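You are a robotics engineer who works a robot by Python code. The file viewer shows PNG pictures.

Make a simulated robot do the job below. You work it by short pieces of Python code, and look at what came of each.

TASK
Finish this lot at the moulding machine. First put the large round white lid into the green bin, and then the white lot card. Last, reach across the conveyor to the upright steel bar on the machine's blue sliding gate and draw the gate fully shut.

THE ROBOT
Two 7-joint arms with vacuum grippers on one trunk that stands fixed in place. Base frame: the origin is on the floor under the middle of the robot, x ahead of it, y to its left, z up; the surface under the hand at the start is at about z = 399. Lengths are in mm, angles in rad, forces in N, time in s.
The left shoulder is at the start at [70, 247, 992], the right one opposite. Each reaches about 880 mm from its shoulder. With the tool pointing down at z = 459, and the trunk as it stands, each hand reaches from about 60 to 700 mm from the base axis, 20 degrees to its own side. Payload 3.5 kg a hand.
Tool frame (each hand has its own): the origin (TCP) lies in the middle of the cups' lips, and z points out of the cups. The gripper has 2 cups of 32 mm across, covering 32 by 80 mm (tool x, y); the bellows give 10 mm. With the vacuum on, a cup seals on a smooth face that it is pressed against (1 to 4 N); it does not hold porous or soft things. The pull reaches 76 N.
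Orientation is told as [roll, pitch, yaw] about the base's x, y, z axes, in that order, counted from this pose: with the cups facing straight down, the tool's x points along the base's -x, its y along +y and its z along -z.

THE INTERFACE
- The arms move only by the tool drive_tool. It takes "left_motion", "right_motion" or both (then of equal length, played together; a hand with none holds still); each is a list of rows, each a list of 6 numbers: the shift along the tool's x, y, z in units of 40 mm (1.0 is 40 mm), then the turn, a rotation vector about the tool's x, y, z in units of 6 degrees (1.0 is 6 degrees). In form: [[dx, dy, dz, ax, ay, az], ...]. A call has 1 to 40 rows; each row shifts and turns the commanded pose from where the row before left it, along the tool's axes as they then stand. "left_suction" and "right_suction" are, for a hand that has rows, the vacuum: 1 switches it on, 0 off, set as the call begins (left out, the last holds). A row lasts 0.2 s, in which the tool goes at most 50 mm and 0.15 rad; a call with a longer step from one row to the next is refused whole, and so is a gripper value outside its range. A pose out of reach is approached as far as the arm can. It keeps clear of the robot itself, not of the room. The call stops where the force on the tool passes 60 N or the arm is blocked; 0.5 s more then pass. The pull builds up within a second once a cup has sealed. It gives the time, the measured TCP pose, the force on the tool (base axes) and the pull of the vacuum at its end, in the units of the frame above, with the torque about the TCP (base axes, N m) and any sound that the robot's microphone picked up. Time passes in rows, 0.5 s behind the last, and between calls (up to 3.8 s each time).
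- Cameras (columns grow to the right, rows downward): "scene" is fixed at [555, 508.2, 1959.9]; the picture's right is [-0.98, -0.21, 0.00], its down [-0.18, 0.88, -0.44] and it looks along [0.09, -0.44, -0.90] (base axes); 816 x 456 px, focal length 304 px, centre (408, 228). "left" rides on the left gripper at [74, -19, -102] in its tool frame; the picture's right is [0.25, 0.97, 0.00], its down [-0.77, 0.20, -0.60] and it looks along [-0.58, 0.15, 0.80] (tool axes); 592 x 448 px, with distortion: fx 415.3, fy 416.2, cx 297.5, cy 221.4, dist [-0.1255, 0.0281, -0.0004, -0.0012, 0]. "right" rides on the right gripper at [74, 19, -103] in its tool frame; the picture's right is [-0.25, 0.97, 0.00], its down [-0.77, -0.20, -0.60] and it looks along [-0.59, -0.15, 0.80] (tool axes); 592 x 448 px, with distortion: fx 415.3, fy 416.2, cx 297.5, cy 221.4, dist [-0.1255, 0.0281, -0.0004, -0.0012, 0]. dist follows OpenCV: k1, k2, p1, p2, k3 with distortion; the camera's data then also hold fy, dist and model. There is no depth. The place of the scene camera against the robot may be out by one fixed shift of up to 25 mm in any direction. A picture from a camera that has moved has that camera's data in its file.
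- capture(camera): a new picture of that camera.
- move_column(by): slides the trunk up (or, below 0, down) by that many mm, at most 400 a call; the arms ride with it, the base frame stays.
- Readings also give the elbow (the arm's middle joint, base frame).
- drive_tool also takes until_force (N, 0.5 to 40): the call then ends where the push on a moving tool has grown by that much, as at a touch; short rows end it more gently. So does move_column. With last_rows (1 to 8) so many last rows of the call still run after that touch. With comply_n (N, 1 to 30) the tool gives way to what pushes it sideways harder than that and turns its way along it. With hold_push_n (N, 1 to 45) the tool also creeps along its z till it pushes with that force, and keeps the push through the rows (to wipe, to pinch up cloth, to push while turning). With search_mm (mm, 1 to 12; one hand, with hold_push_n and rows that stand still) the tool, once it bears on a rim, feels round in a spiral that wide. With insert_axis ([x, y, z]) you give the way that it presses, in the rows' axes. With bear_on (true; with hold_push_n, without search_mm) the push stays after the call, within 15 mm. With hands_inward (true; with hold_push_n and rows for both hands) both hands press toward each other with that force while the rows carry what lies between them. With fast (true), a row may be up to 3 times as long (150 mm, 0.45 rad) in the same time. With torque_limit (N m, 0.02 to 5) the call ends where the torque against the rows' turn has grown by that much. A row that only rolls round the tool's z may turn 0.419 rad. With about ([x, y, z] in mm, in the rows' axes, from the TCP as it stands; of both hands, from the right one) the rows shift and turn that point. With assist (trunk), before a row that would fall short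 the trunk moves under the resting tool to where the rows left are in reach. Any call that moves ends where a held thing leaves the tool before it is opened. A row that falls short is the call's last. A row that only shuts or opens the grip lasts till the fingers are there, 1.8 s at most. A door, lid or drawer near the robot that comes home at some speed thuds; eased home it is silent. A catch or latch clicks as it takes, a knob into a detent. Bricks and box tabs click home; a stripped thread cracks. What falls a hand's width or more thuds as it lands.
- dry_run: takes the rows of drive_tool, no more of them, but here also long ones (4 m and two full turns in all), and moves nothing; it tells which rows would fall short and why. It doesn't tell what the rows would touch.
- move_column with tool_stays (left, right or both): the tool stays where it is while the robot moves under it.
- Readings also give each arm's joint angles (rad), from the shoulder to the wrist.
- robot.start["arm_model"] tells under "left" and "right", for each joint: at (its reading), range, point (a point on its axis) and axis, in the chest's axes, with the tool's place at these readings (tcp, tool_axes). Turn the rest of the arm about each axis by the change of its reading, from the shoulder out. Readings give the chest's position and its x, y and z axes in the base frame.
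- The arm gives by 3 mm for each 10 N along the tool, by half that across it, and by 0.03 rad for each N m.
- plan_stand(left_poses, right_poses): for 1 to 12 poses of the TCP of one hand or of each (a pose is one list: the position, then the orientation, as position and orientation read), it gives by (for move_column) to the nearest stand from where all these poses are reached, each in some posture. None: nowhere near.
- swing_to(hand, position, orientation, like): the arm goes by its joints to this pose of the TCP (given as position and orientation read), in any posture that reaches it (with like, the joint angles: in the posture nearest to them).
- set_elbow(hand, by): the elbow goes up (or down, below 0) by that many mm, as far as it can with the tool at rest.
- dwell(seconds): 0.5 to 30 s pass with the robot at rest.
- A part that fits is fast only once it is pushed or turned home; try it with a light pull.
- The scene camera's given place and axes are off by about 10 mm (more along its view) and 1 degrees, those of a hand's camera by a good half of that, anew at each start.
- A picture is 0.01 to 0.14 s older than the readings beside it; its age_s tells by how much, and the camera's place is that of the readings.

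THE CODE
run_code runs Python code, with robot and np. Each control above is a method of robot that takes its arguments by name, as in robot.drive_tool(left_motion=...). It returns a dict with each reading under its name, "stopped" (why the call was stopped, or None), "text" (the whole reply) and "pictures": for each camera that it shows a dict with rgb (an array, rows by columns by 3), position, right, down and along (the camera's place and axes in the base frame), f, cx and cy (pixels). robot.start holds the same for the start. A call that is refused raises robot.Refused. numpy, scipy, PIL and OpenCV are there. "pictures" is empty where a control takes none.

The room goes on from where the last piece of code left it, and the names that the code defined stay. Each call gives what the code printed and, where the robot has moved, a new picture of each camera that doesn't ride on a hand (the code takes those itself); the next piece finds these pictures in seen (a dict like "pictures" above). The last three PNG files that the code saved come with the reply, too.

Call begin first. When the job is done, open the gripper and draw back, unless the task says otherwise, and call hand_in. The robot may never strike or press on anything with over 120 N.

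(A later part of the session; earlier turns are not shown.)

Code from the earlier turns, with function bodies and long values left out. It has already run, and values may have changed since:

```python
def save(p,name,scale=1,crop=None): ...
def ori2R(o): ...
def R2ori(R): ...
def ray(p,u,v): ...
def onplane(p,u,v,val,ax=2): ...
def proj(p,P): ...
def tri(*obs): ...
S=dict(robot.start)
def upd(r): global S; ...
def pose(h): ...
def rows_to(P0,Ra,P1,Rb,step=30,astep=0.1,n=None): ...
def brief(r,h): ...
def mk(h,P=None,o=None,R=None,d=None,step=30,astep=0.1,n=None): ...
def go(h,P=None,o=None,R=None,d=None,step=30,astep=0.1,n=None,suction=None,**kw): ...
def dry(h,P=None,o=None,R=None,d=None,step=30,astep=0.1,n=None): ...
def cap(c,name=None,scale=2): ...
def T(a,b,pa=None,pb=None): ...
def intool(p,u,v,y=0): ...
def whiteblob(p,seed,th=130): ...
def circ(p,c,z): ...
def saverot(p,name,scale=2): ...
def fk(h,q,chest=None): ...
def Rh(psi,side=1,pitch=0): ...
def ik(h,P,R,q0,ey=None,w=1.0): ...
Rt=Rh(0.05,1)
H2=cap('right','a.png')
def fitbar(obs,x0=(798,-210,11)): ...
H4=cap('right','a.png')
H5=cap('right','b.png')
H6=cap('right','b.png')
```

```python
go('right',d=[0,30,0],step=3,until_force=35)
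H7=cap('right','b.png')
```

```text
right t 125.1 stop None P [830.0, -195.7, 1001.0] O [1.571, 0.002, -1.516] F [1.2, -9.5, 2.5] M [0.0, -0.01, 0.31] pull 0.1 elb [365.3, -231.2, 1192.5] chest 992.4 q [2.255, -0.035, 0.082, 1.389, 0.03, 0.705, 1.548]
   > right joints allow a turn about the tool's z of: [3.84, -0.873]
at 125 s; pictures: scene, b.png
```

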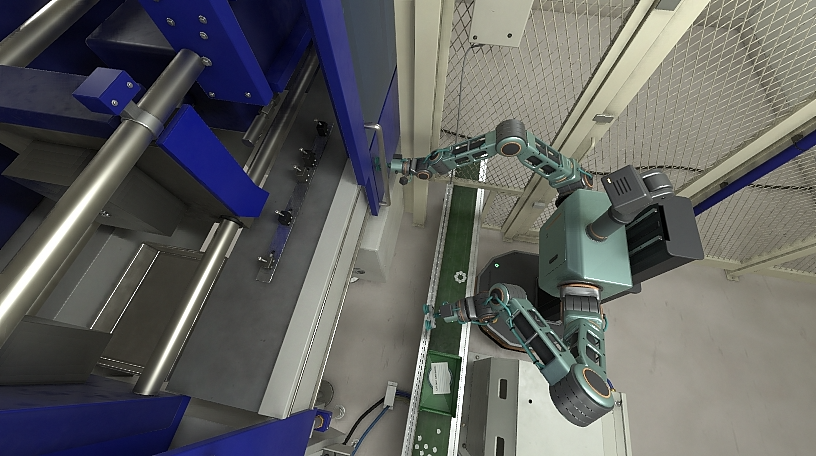

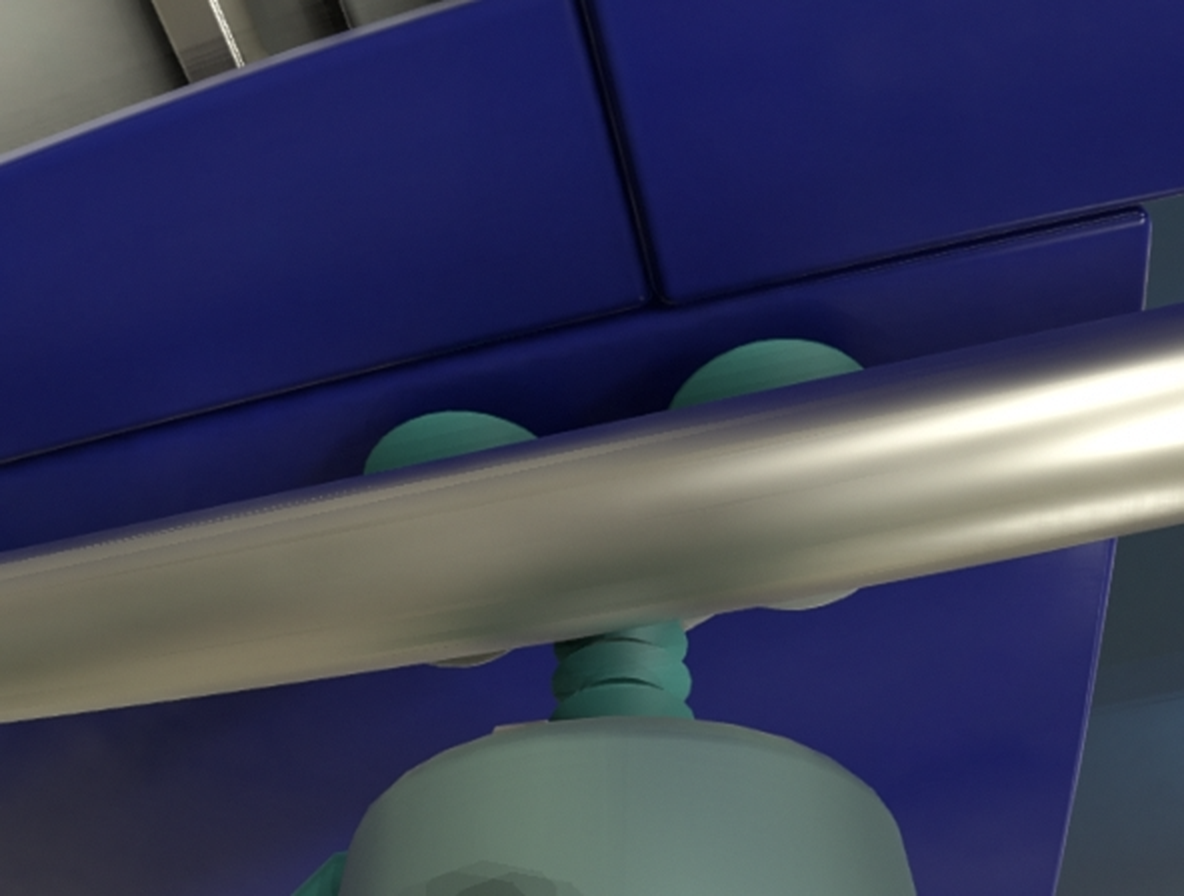

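```python
BX=791.5
def barpose(yb,psi,dz=35,dx=15.5,z=1000,side=1):
    R=Rh(psi,side);n=np.array([-np.sin(psi),np.cos(psi),0])
    return np.array([BX,yb,z])-dx*n+dz*R[:,2],R
for yb,psi in ((-90,0.12),(10,0.2)):
    P,R=barpose(yb,psi)
    r=go('right',P,R=R,step=5,until_force=20)
    if r['stopped']:break
H8=cap('right','b.png')
```

```text
right t 129.4 stop None P [827.3, -99.7, 1000.5] O [1.569, -0.001, -1.45] F [3.3, -9.9, 5.4] M [-0.03, 0.13, 0.27] pull 0.0 elb [369.7, -190.6, 1183.4] chest 992.8 q [2.225, -0.141, 0.209, 1.319, 0.15, 0.672, 1.581]
   > right joints allow a turn about the tool's z of: [4.014, -0.524]
right t 134.1 stop None P [831.5, 3.7, 999.8] O [1.569, -0.006, -1.371] F [1.9, -8.6, 3.8] M [-0.03, 0.09, 0.3] pull 0.0 elb [379.7, -164.3, 1153.0] chest 992.1 q [2.133, -0.206, 0.4, 1.143, 0.223, 0.609, 1.457]
   > right joints allow a turn about the tool's z of: [4.189, -0.524]
at 134 s; pictures: scene, b.png
```

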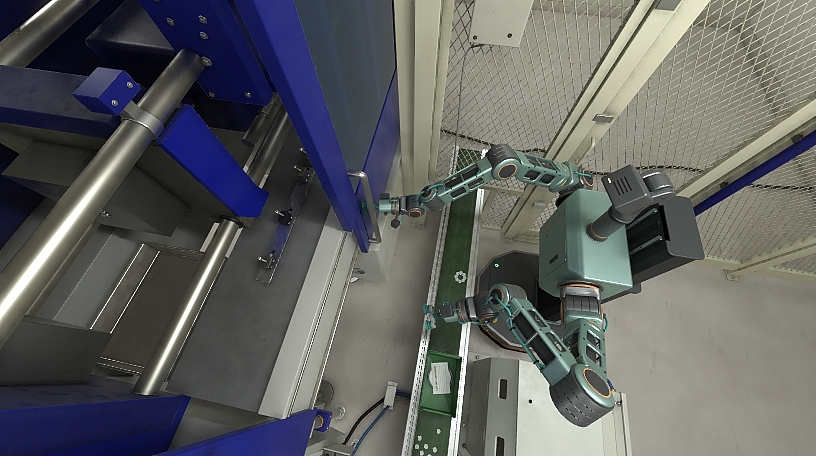

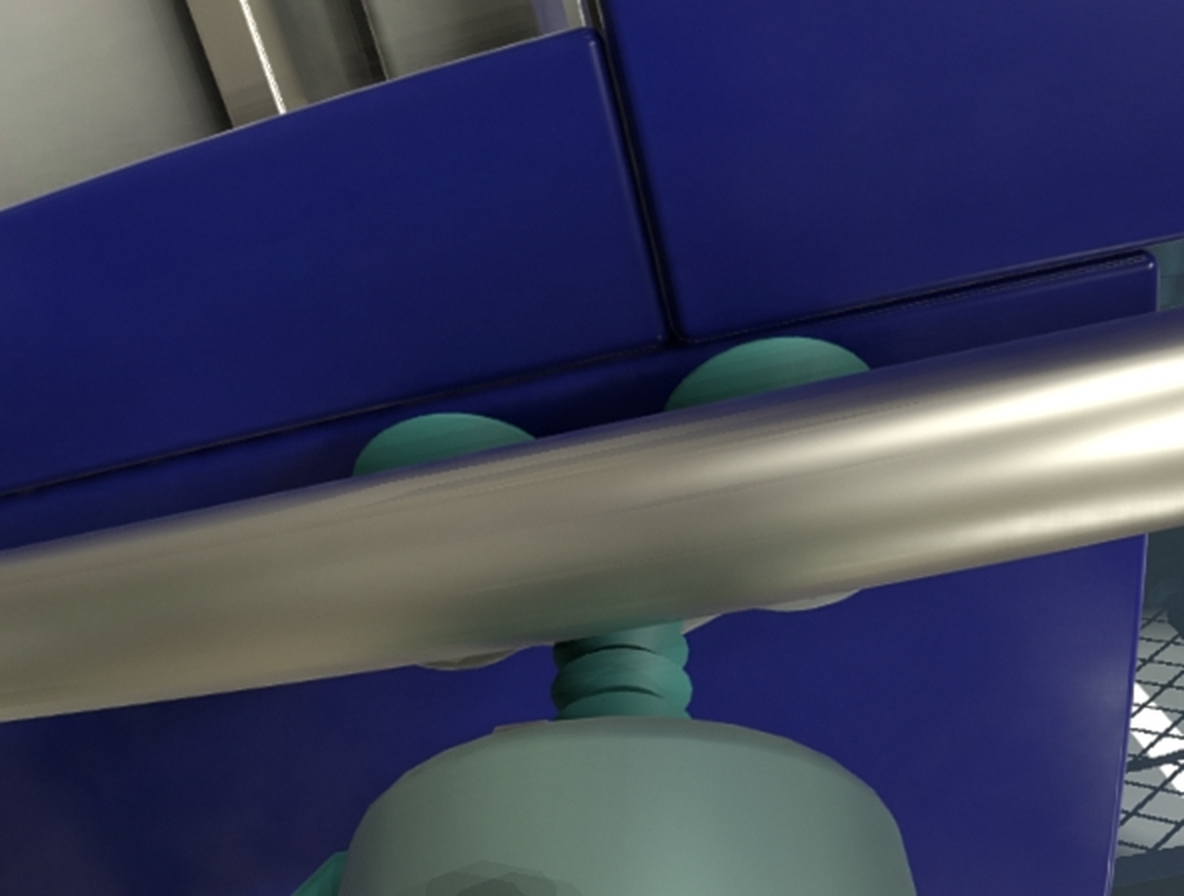

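```python
P,R=barpose(110,0.28,dz=33)
dry('right',P,R=R,step=5)
r=go('right',P,R=R,step=5,until_force=20)
H9=cap('right','b.png')
```

```text
every row is in reach
right t 138.8 stop None P [829.5, 103.0, 1000.5] O [1.58, 0.002, -1.294] F [4.6, -9.9, 4.8] M [-0.04, 0.13, 0.28] pull 0.0 elb [388.2, -133.9, 1106.8] chest 991.7 q [1.991, -0.278, 0.621, 0.888, 0.244, 0.538, 1.229]
   > right joints allow a turn about the tool's z of: [4.189, -0.349]
at 139 s; pictures: scene, b.png
```

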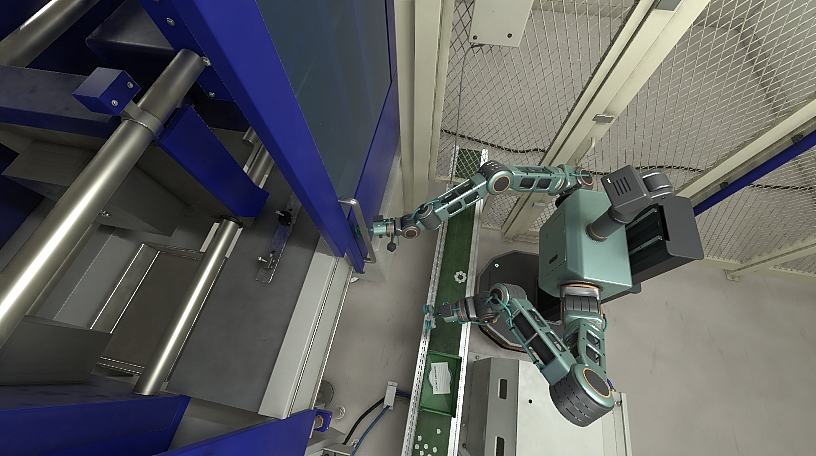

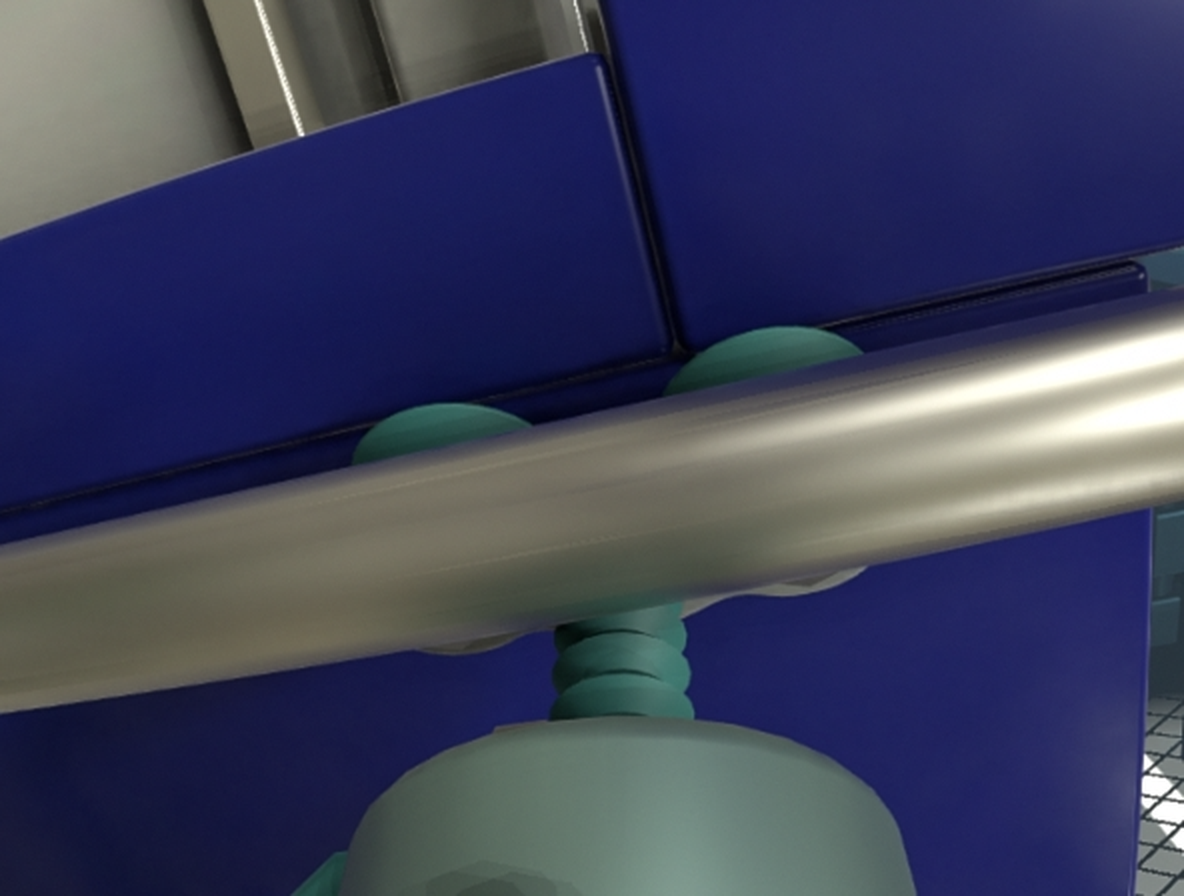

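```python
go('right',d=[-2,-45,0],step=5)
go('right',d=[-100,-25,0],step=15)
H10=cap('right','b.png')
go('right',[660,-220,1020],R=Rh(0.1),step=25)
```

```text
right t 141.2 stop None P [824.0, 63.0, 996.8] O [1.578, 0.003, -1.294] F [0.5, -0.5, -0.1] M [0.01, 0.01, 0.02] pull 0.1 elb [391.9, -164.0, 1128.9] chest 992.3 q [2.053, -0.185, 0.595, 1.059, 0.188, 0.604, 1.234]
   > right joints allow a turn about the tool's z of: [4.189, -0.698]
right t 143.0 stop None P [725.6, 37.2, 998.0] O [1.578, 0.002, -1.295] F [-0.7, -0.3, -0.1] M [0.05, 0.03, 0.03] pull 0.0 elb [363.3, -208.9, 1196.6] chest 992.3 q [2.246, -0.049, 0.702, 1.59, 0.332, 0.892, 1.319]
   > right joints allow a turn about the tool's z of: [4.363, -0.698]
right t 145.6 stop None P [660.3, -220.5, 1018.8] O [1.568, 0.002, -1.474] F [-0.3, 0.4, -0.9] M [-0.03, 0.0, -0.01] pull 0.0 elb [275.0, -357.0, 1268.7] chest 992.4 q [2.585, 0.33, 0.218, 2.086, -0.134, 0.993, 1.065]
   > right joints allow a turn about the tool's z of: [3.316, -1.571]
at 146 s; pictures: scene, b.png
```

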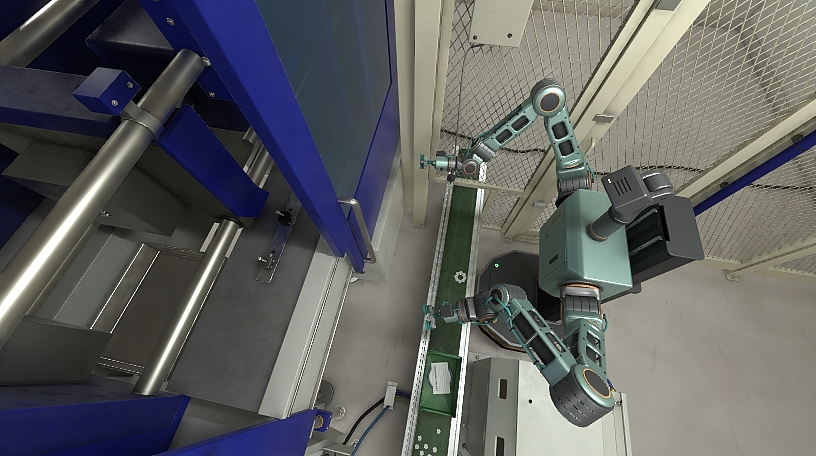

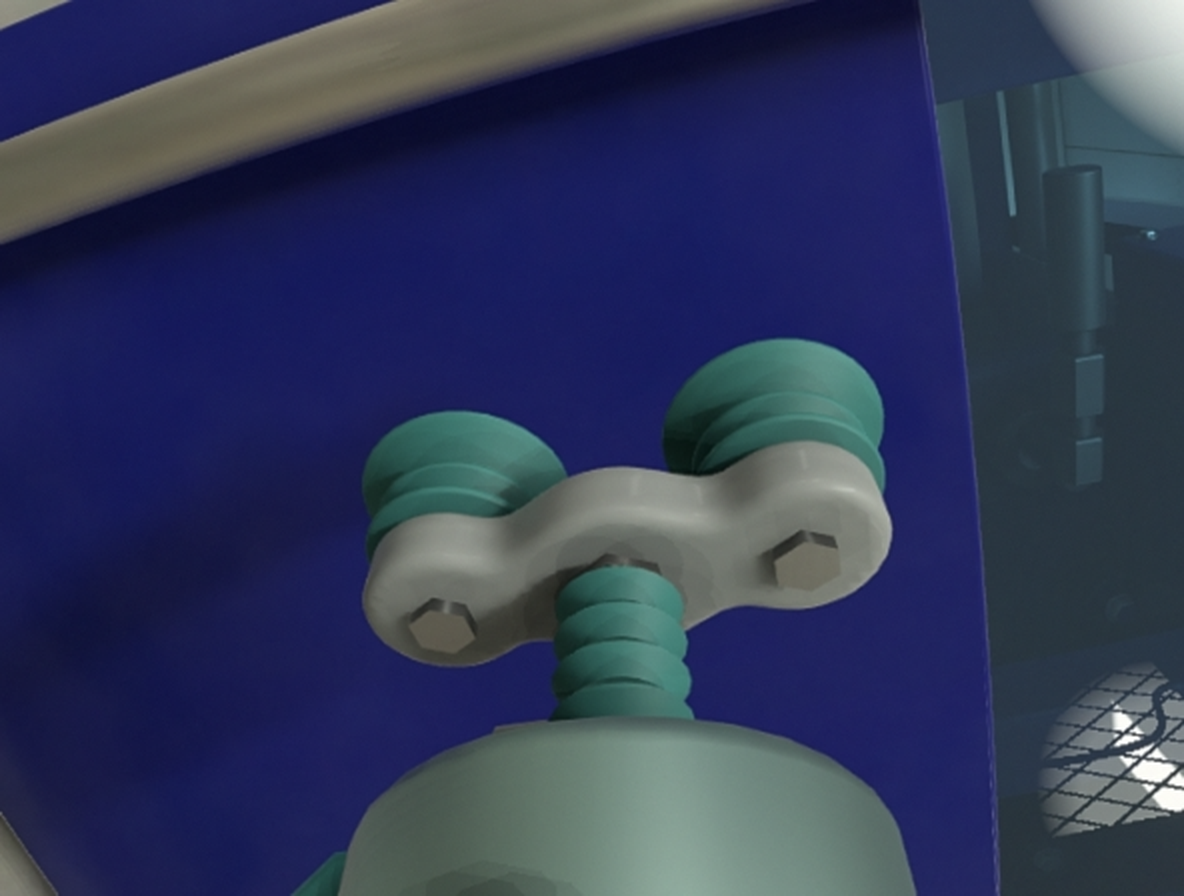

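```python
Pl=np.array([700,65,1000.]);Rl0=Rh(0.0,1)
ql,e,ea,el=ik('left',Pl,Rl0,[2.3,0.0,0.7,1.7,0.8,0.96,-1.5],ey=240)
print(np.round(ql,2).tolist(),e,ea,el,R2ori(Rl0).tolist())
q0=np.array(S['left_joint angles']);mx=0
for s in np.linspace(0,1,11):
    p,r,pts=fk('left',q0+(ql-q0)*s);print(round(s,1),p,pts[3],pts[5],p+r@[90,-20,-120]);mx=max(mx,p[0])
if mx<740:
    r=upd(robot.swing_to(hand='left',position=Pl.tolist(),orientation=R2ori(Rl0).tolist(),like=ql.tolist()));brief(r,'left')
    J1=cap('left','a.png')
```

```text
[2.27, 0.04, 0.8, 1.75, 0.93, 0.99, -1.41] 0.0017466360520338655 7.231703945553144e-06 [ 357.3  239.8 1206.1] [1.5707963267948966, 0.0, -1.5707963267948966]
0.0 [538.  350.5 999.3] [ 196.3  484.8 1230. ] [ 372.8  299.8 1078.2] [403.7 288.6 967.2]
0.1 [ 560.7  336.3 1008.6] [ 214.5  464.2 1239.1] [ 391.9  284.9 1079.1] [422.7 289.8 967.6]
0.2 [ 583.   318.6 1016.2] [ 233.   442.3 1245.6] [ 410.7  267.9 1078.1] [442.4 288.8 968.7]
0.3 [ 604.5  297.2 1021.8] [ 251.6  419.4 1249.4] [ 428.7  248.8 1075.1] [462.7 285.1 970.5]
0.4 [ 624.9  272.5 1025.3] [ 269.9  395.5 1250.6] [ 445.8  227.6 1070.1] [483.1 278.2 972.8]
0.5 [ 643.7  244.4 1026.6] [ 287.7  370.8 1249.2] [ 461.6  204.6 1063.1] [503.2 267.6 975.3]
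0.6 [ 660.6  213.4 1025.6] [ 304.5  345.4 1245.2] [ 475.7  179.7 1054. ] [522.6 253.  977.6]
0.7 [ 675.   179.5 1022.3] [ 320.2  319.4 1238.7] [ 488.   153.2 1043.1] [540.6 234.4 979.6]
0.8 [ 686.6  143.2 1016.8] [ 334.4  293.1 1229.9] [ 498.   125.1 1030.3] [556.6 211.7 980.8]
0.9 [ 695.1  104.9 1009.3] [ 346.8  266.5 1218.9] [ 505.4   95.6 1015.9] [569.9 185.2 981. ]
1.0 [ 700.   65. 1000.] [ 357.3  239.8 1206.1] [ 510.   65. 1000.] [580. 155. 980.]
left t 147.6 stop None P [699.8, 64.7, 1000.8] O [1.573, 0.003, -1.571] F [0.0, -0.8, 0.2] M [-0.01, -0.04, -0.01] pull 0.2 elb [352.9, 225.3, 1211.3] chest 990.7 q [2.304, -0.002, 0.745, 1.754, 0.916, 0.962, -1.354]
at 148 s; pictures: scene, a.png
```

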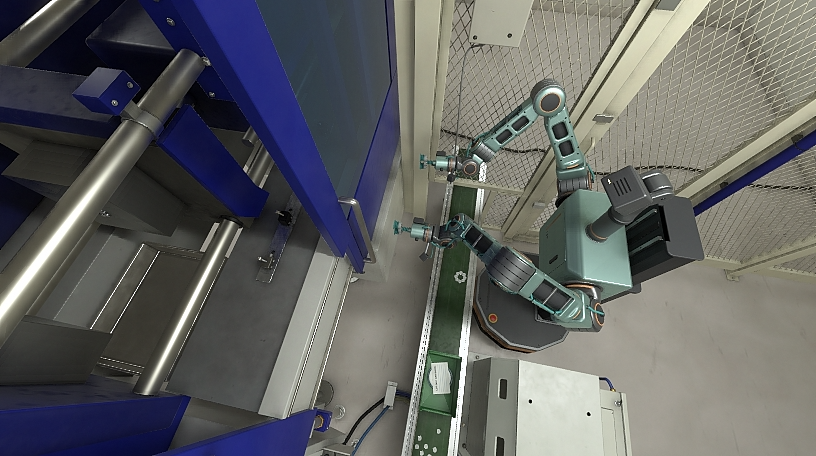

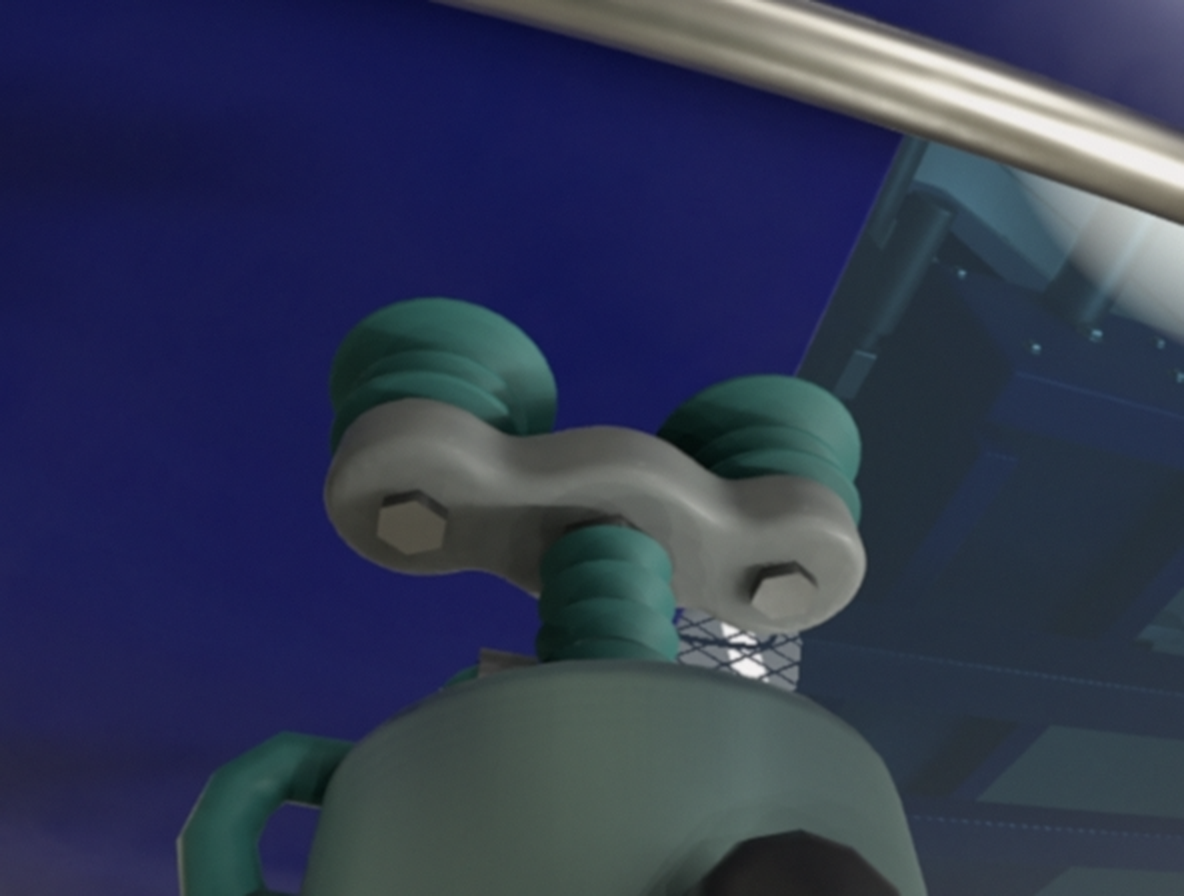

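```python
print([onplane(J1,u/2,v/2,791.5,0) for u,v in ((830,5),(830,110))])
go('left',[770,65,1000],R=Rl0,step=12)
go('left',[815,65,1000],R=Rl0,step=4,until_force=4)
J2=cap('left','a.png')
```

```text
[array([ 791.5,  125.1, 1037.4]), array([ 791.5,  103.8, 1046.2])]
left t 149.3 stop None P [770.5, 67.7, 999.6] O [1.573, 0.001, -1.571] F [-0.2, 0.0, -0.3] M [-0.02, -0.01, 0.01] pull 0.0 elb [366.8, 213.2, 1189.1] chest 992.4 q [2.236, -0.035, 0.62, 1.497, 0.611, 0.845, -1.585]
   > left joints allow a turn about the tool's z of: [0.873, -6.283]
left t 152.1 stop None P [814.9, 64.1, 998.4] O [1.573, 0.001, -1.571] F [-0.2, -0.6, -0.8] M [0.01, 0.0, 0.01] pull 0.2 elb [377.2, 201.3, 1167.5] chest 992.4 q [2.162, -0.086, 0.552, 1.288, 0.497, 0.737, -1.658]
   > left joints allow a turn about the tool's z of: [0.873, -6.283]
at 152 s; pictures: scene, a.png
```

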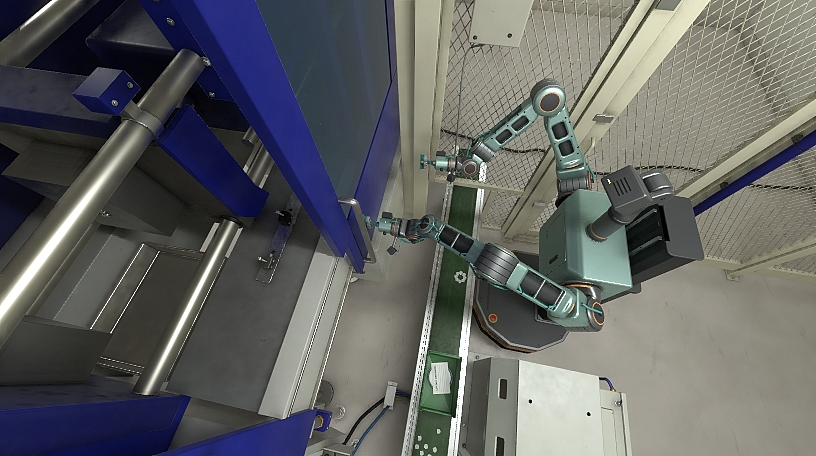

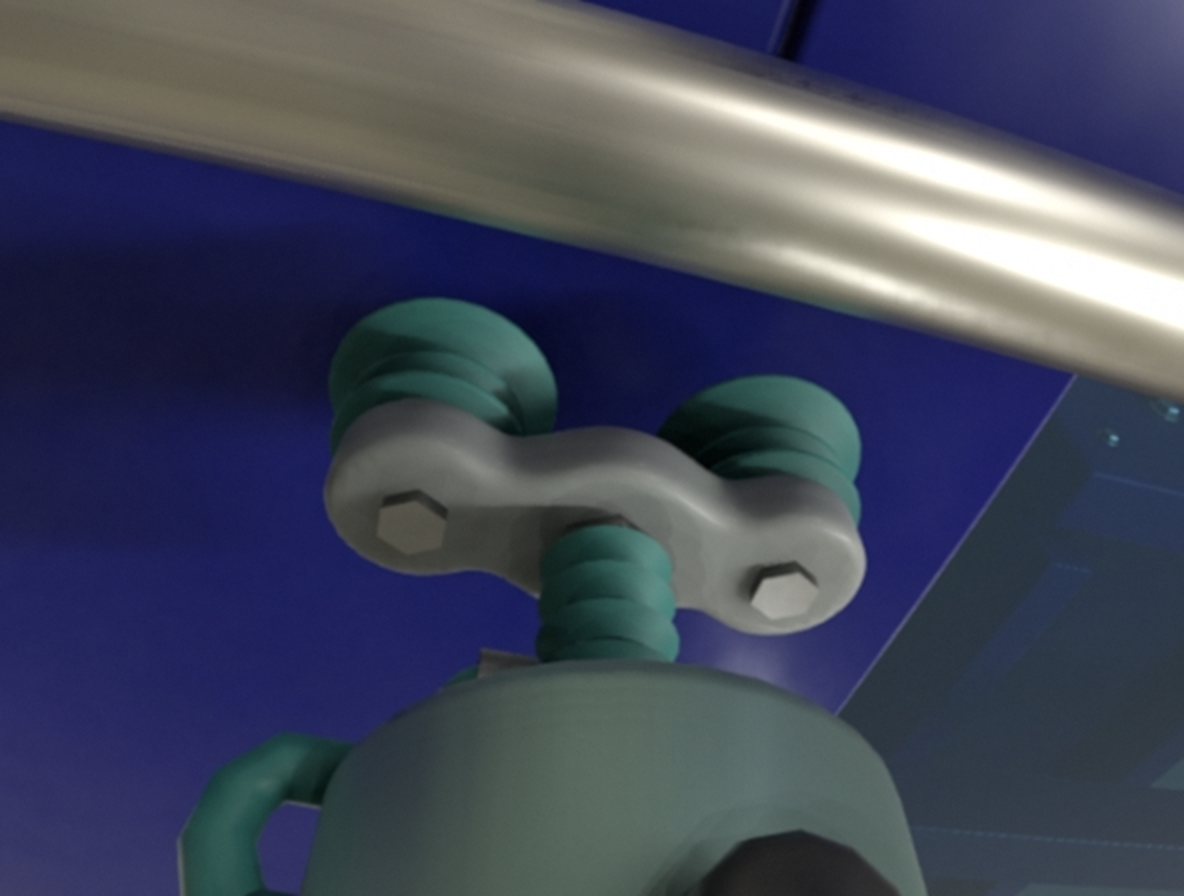

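```python
print(fitbar([(J1,830,5),(J1,830,110),(J1,1180,135),(J1,1180,223),(J2,600,5),(J2,600,254),(J2,1180,195),(J2,1180,400)],(791,112,11)))
go('left',[827,80,1000],R=Rl0,step=2,until_force=4)
go('left',d=[0,24,0],step=1.5,until_force=4)
J3=cap('left','a.png')
```

```text
(array([791.5, 114.6,  10.4]), array([ 0.1,  0.2, -0.8, -0.4,  0.5,  0.4,  0.3, -0.2]))
left t 154.8 stop None P [826.9, 78.6, 1000.1] O [1.566, -0.003, -1.57] F [-0.2, -0.2, 0.7] M [0.0, -0.01, 0.0] pull 0.1 elb [379.8, 206.9, 1166.1] chest 992.4 q [2.155, -0.07, 0.511, 1.257, 0.436, 0.703, -1.679]
   > left joints allow a turn about the tool's z of: [1.047, -6.283]
left t 157.7 stop stopped in row 12 (left hand): the force on the tool changed by as much as was asked; the commanded pose now lies on the row's line, as far along as the tool got P [827.6, 91.9, 1000.1] O [1.566, -0.003, -1.568] F [0.3, -1.6, 1.2] M [0.01, -0.02, 0.06] pull 0.0 elb [379.2, 213.1, 1167.8] chest 992.4 q [2.166, -0.052, 0.487, 1.276, 0.412, 0.709, -1.677]
   > left joints allow a turn about the tool's z of: [1.047, -6.283]
   > stopped in row 12 (left hand): the force on the tool changed by as much as was asked; the commanded pose now lies on the row's line, as far along as the tool got
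at 158 s; pictures: scene, a.png
```

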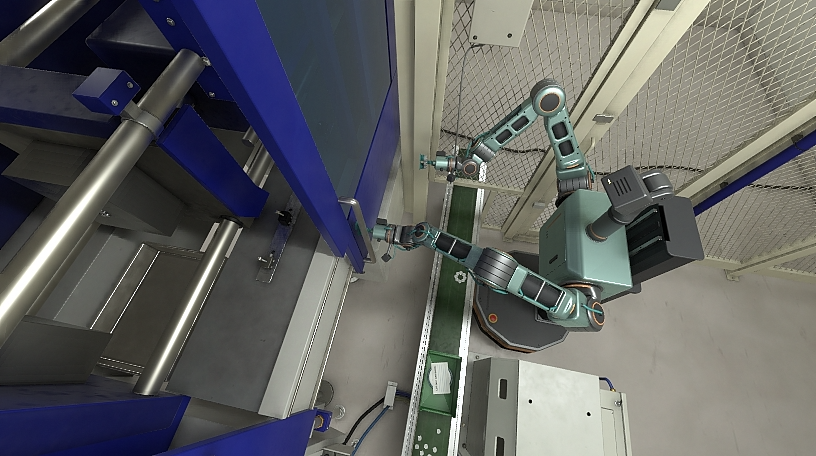

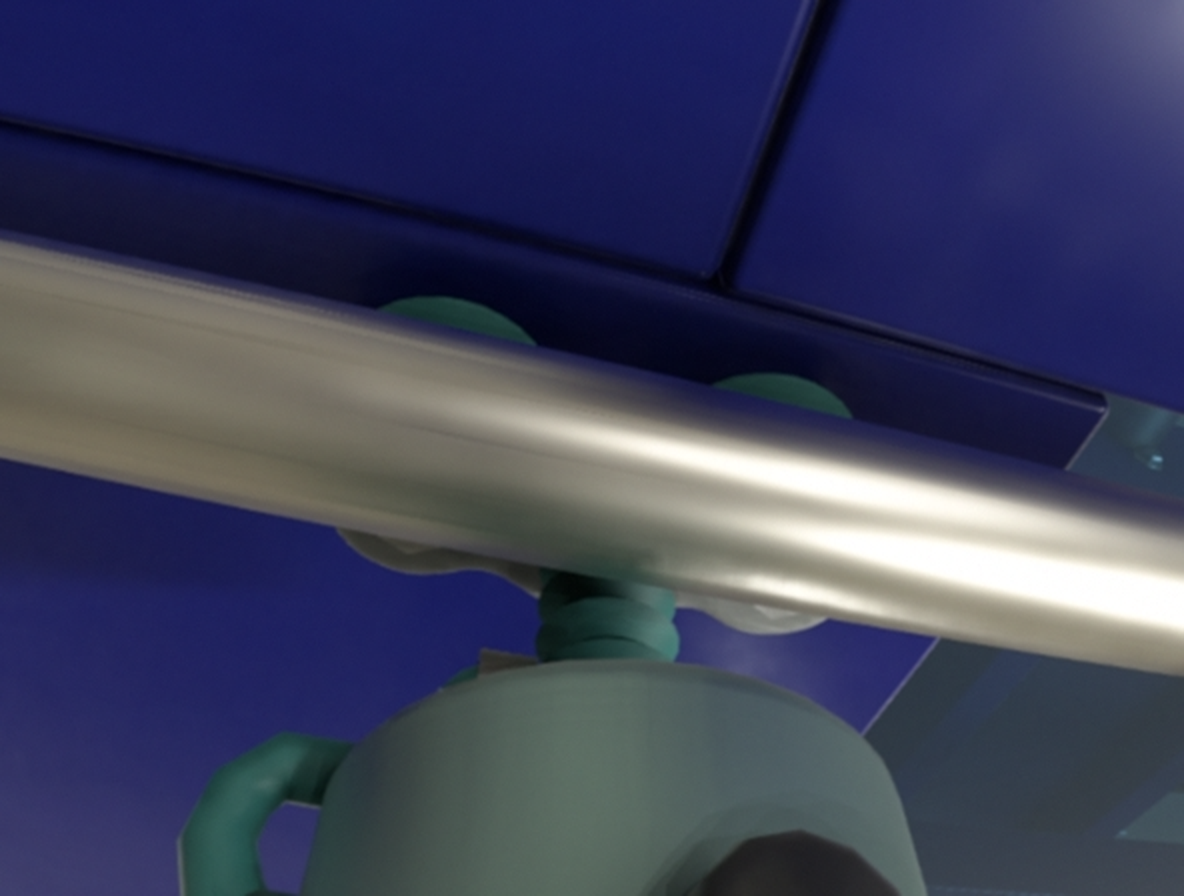

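```python
for yb,psi in ((250,0.0),(400,0.1),(530,0.2)):
    P,R=barpose(yb,psi,dz=34,dx=17)
    d=robot.dry_run(left_motion=mk('left',P,R=R,step=5))['text'];print(d)
    if 'every row' not in d: break
    r=go('left',P,R=R,step=5,until_force=22)
    if r['stopped']:break
J4=cap('left','a.png')
```

```text
every row is in reach
left t 164.0 stop None P [825.8, 231.1, 998.6] O [1.566, -0.003, -1.568] F [4.5, -9.0, 2.5] M [-0.02, 0.04, 0.16] pull 0.1 elb [361.8, 285.3, 1190.0] chest 992.8 q [2.251, 0.122, 0.209, 1.415, 0.056, 0.721, -1.77]
   > left joints allow a turn about the tool's z of: [1.571, -6.283]
every row is in reach
left t 170.9 stop None P [828.3, 384.9, 1000.0] O [1.576, -0.001, -1.477] F [2.4, -9.1, -3.3] M [-0.01, -0.09, 0.27] pull 0.1 elb [359.3, 351.1, 1177.5] chest 992.4 q [2.241, 0.297, 0.005, 1.335, -0.175, 0.656, -1.862]
   > left joints allow a turn about the tool's z of: [2.793, -6.283]
every row is in reach
left t 177.0 stop None P [828.8, 520.3, 999.9] O [1.57, -0.001, -1.368] F [3.2, -11.4, -0.3] M [-0.01, 0.01, 0.33] pull 0.1 elb [357.5, 397.0, 1149.3] chest 994.0 q [2.159, 0.429, -0.11, 1.101, -0.25, 0.522, -1.84]
   > left joints allow a turn about the tool's z of: [4.189, -6.283]
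at 177 s; pictures: scene, a.png
```

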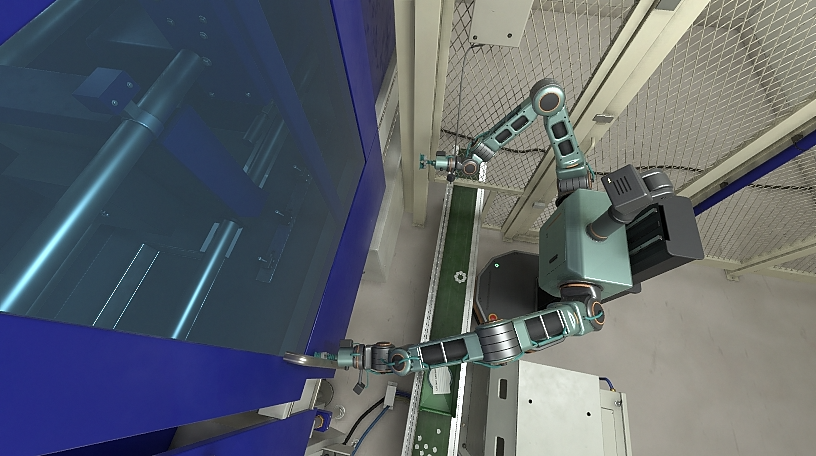

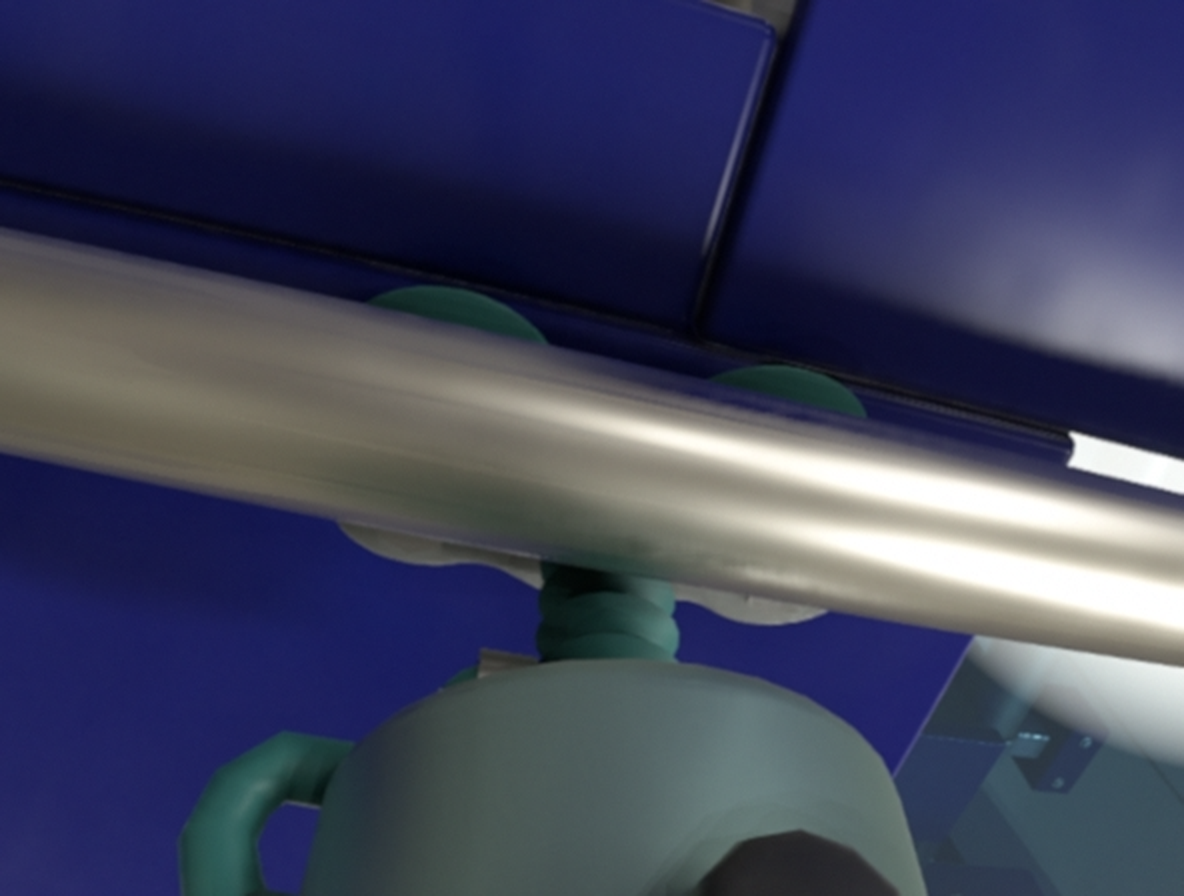

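```python
P,R=barpose(635,0.26,dz=34,dx=17)
dry('left',P,R=R,step=3)
r=go('left',P,R=R,step=3,until_force=14)
J5=cap('left','a.png')
s5=cap('scene');save(s5,'b.png',5,(160,330,420,456))
```

```text
every row is in reach
left t 183.5 stop stopped in row 30 (left hand): the force on the tool changed by as much as was asked; the commanded pose now lies on the row's line, as far along as the tool got P [831.7, 597.1, 1000.8] O [1.57, 0.003, -1.315] F [2.4, -8.2, -0.2] M [0.0, 0.01, 0.23] pull 0.0 elb [360.9, 423.6, 1106.8] chest 991.1 q [2.054, 0.51, -0.133, 0.853, -0.281, 0.391, -1.791]
   > left joints allow a turn about the tool's z of: [4.189, -6.283]
   > heard: thud
   > stopped in row 30 (left hand): the force on the tool changed by as much as was asked; the commanded pose now lies on the row's line, as far along as the tool got
at 184 s; pictures: scene, a.png, b.png
```

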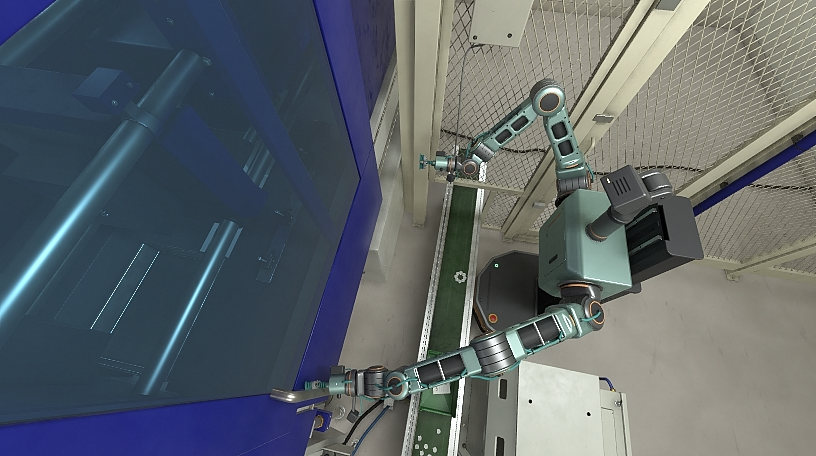

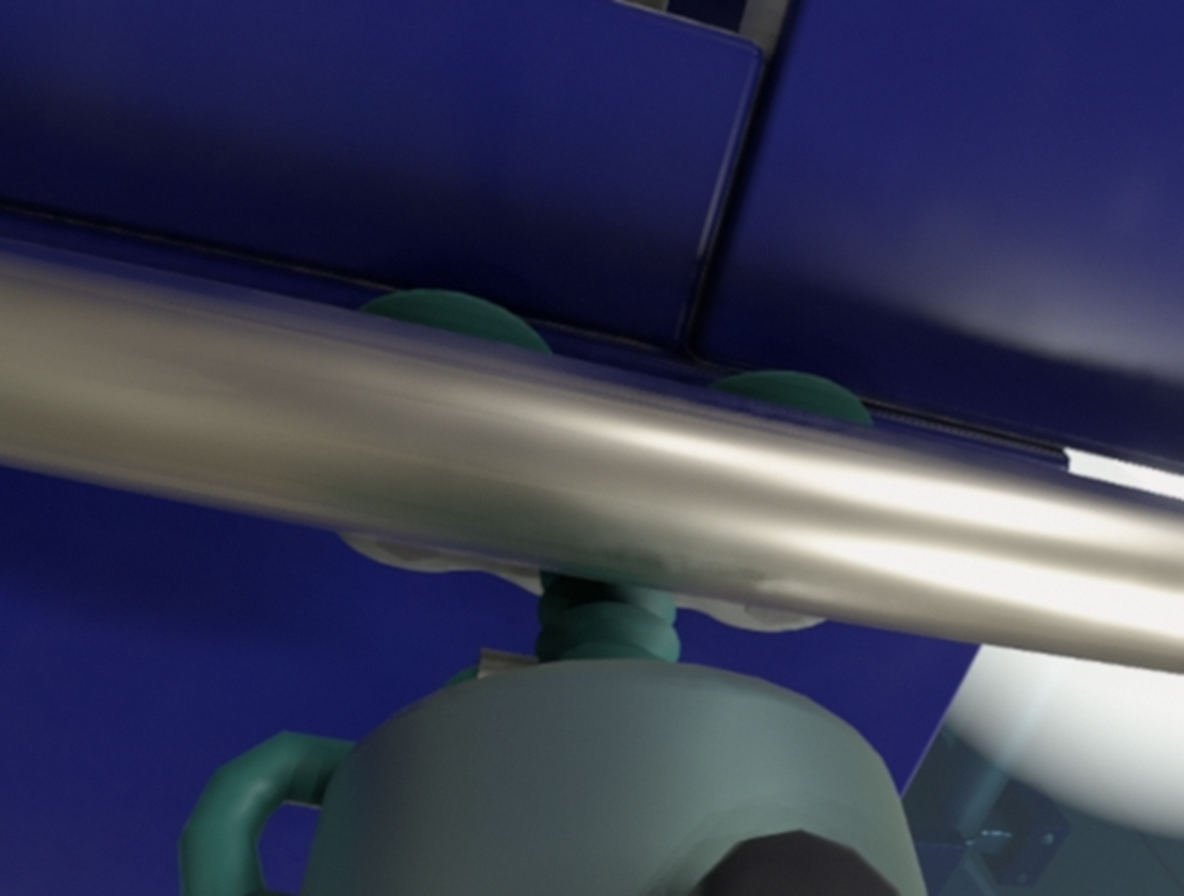

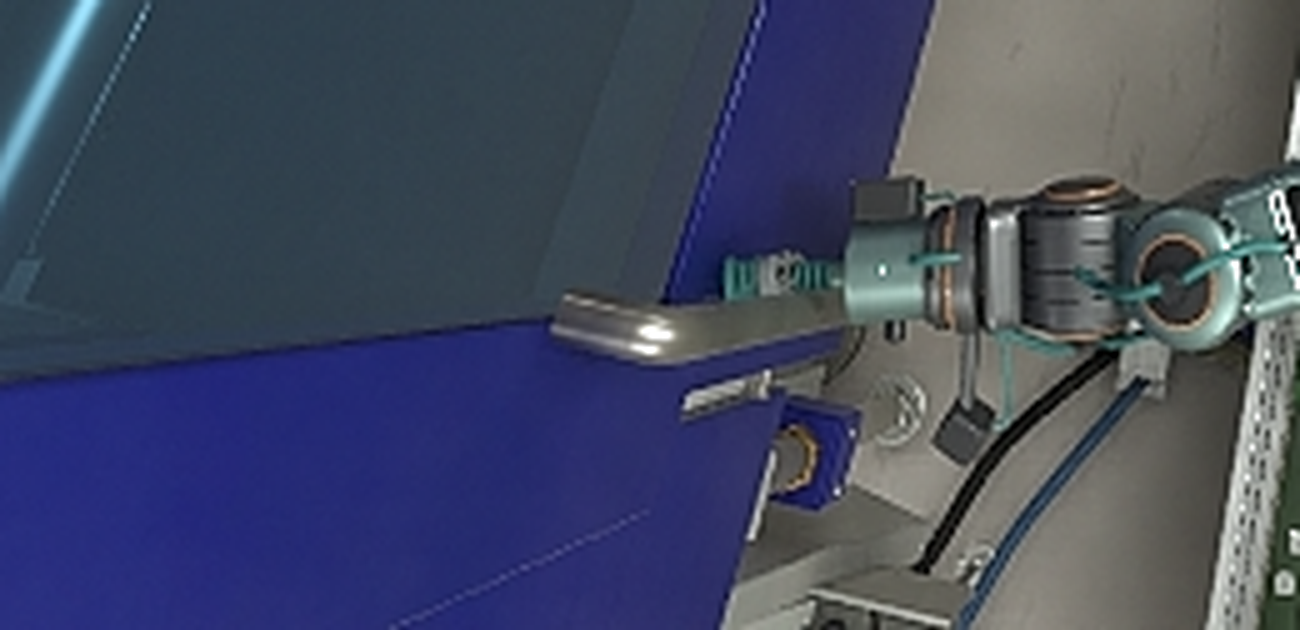

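```python
r=go('left',d=[0,10,0],step=0.5,until_force=18)
J6=cap('left','a.png')
```

```text
left t 187.7 stop None P [833.0, 598.0, 1000.9] O [1.568, 0.001, -1.315] F [3.9, -21.9, -1.1] M [-0.02, -0.04, 0.77] pull 0.0 elb [359.0, 425.9, 1104.8] chest 991.1 q [2.046, 0.513, -0.134, 0.836, -0.281, 0.382, -1.782]
   > left joints allow a turn about the tool's z of: [4.189, -6.283]
at 188 s; pictures: scene, a.png
```

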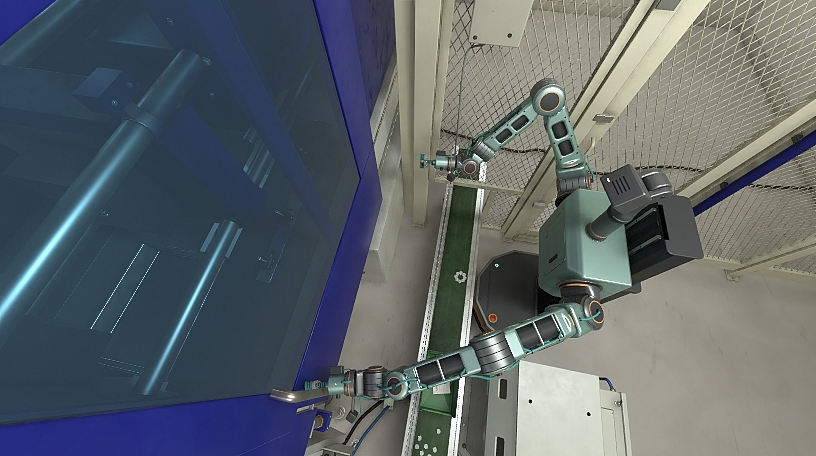

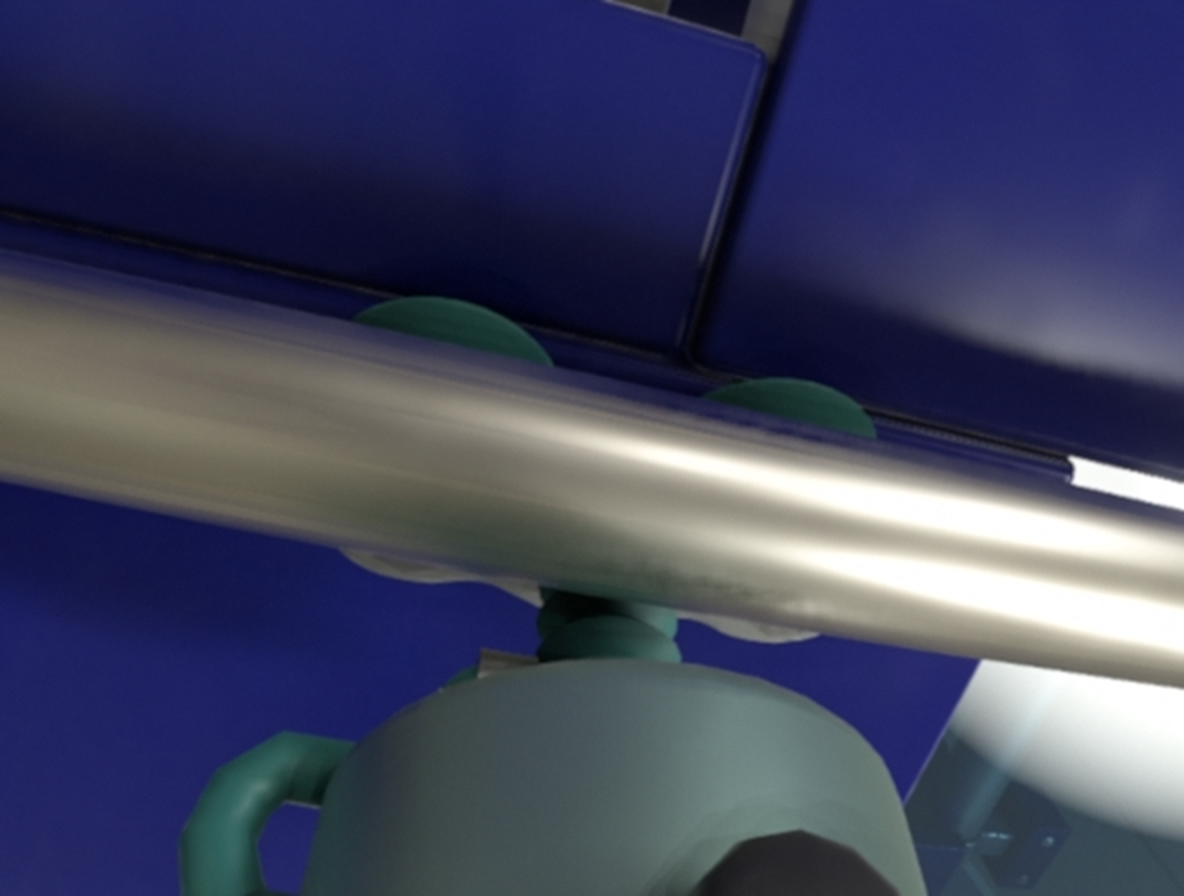

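```python
go('left',d=[-3,-16,0],step=2)
go('left',d=[-3,-36,0],step=6)
J7=cap('left')
go('left',d=[-110,-25,0],step=15)
go('left',[640,560,1080],R=Rh(0.55),step=20)
J8=cap('left','a.png')
s6=cap('scene');save(s6,'b.png',5,(160,330,420,456))
```

```text
left t 189.9 stop None P [827.5, 593.7, 1000.3] O [1.568, -0.001, -1.323] F [3.6, -3.1, 0.6] M [0.01, 0.01, 0.07] pull 0.0 elb [355.9, 425.8, 1120.1] chest 991.2 q [2.08, 0.506, -0.15, 0.899, -0.291, 0.408, -1.798]
   > left joints allow a turn about the tool's z of: [4.189, -6.283]
left t 191.7 stop None P [824.3, 559.4, 999.8] O [1.567, -0.001, -1.323] F [0.8, -0.8, 0.2] M [0.01, 0.04, -0.03] pull 0.0 elb [356.8, 407.4, 1139.4] chest 991.2 q [2.14, 0.457, -0.147, 1.035, -0.248, 0.489, -1.805]
   > left joints allow a turn about the tool's z of: [4.189, -6.283]
left t 193.8 stop None P [713.5, 531.3, 999.9] O [1.567, -0.001, -1.323] F [0.8, -0.3, 0.1] M [0.0, 0.0, -0.03] pull 0.0 elb [290.3, 417.3, 1220.2] chest 991.0 q [2.463, 0.468, -0.309, 1.621, -0.401, 0.757, -2.005]
   > left joints allow a turn about the tool's z of: [4.538, -6.109]
left t 195.4 stop None P [639.5, 563.0, 1079.9] O [1.572, 0.001, -1.027] F [0.9, 0.3, -1.1] M [-0.02, 0.0, 0.02] pull 0.1 elb [215.2, 405.9, 1277.6] chest 991.3 q [2.768, 0.438, -0.241, 1.827, 0.195, 0.778, -1.737]
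   > left joints allow a turn about the tool's z of: [3.665, -5.76]
at 195 s; pictures: scene, a.png, b.png
```

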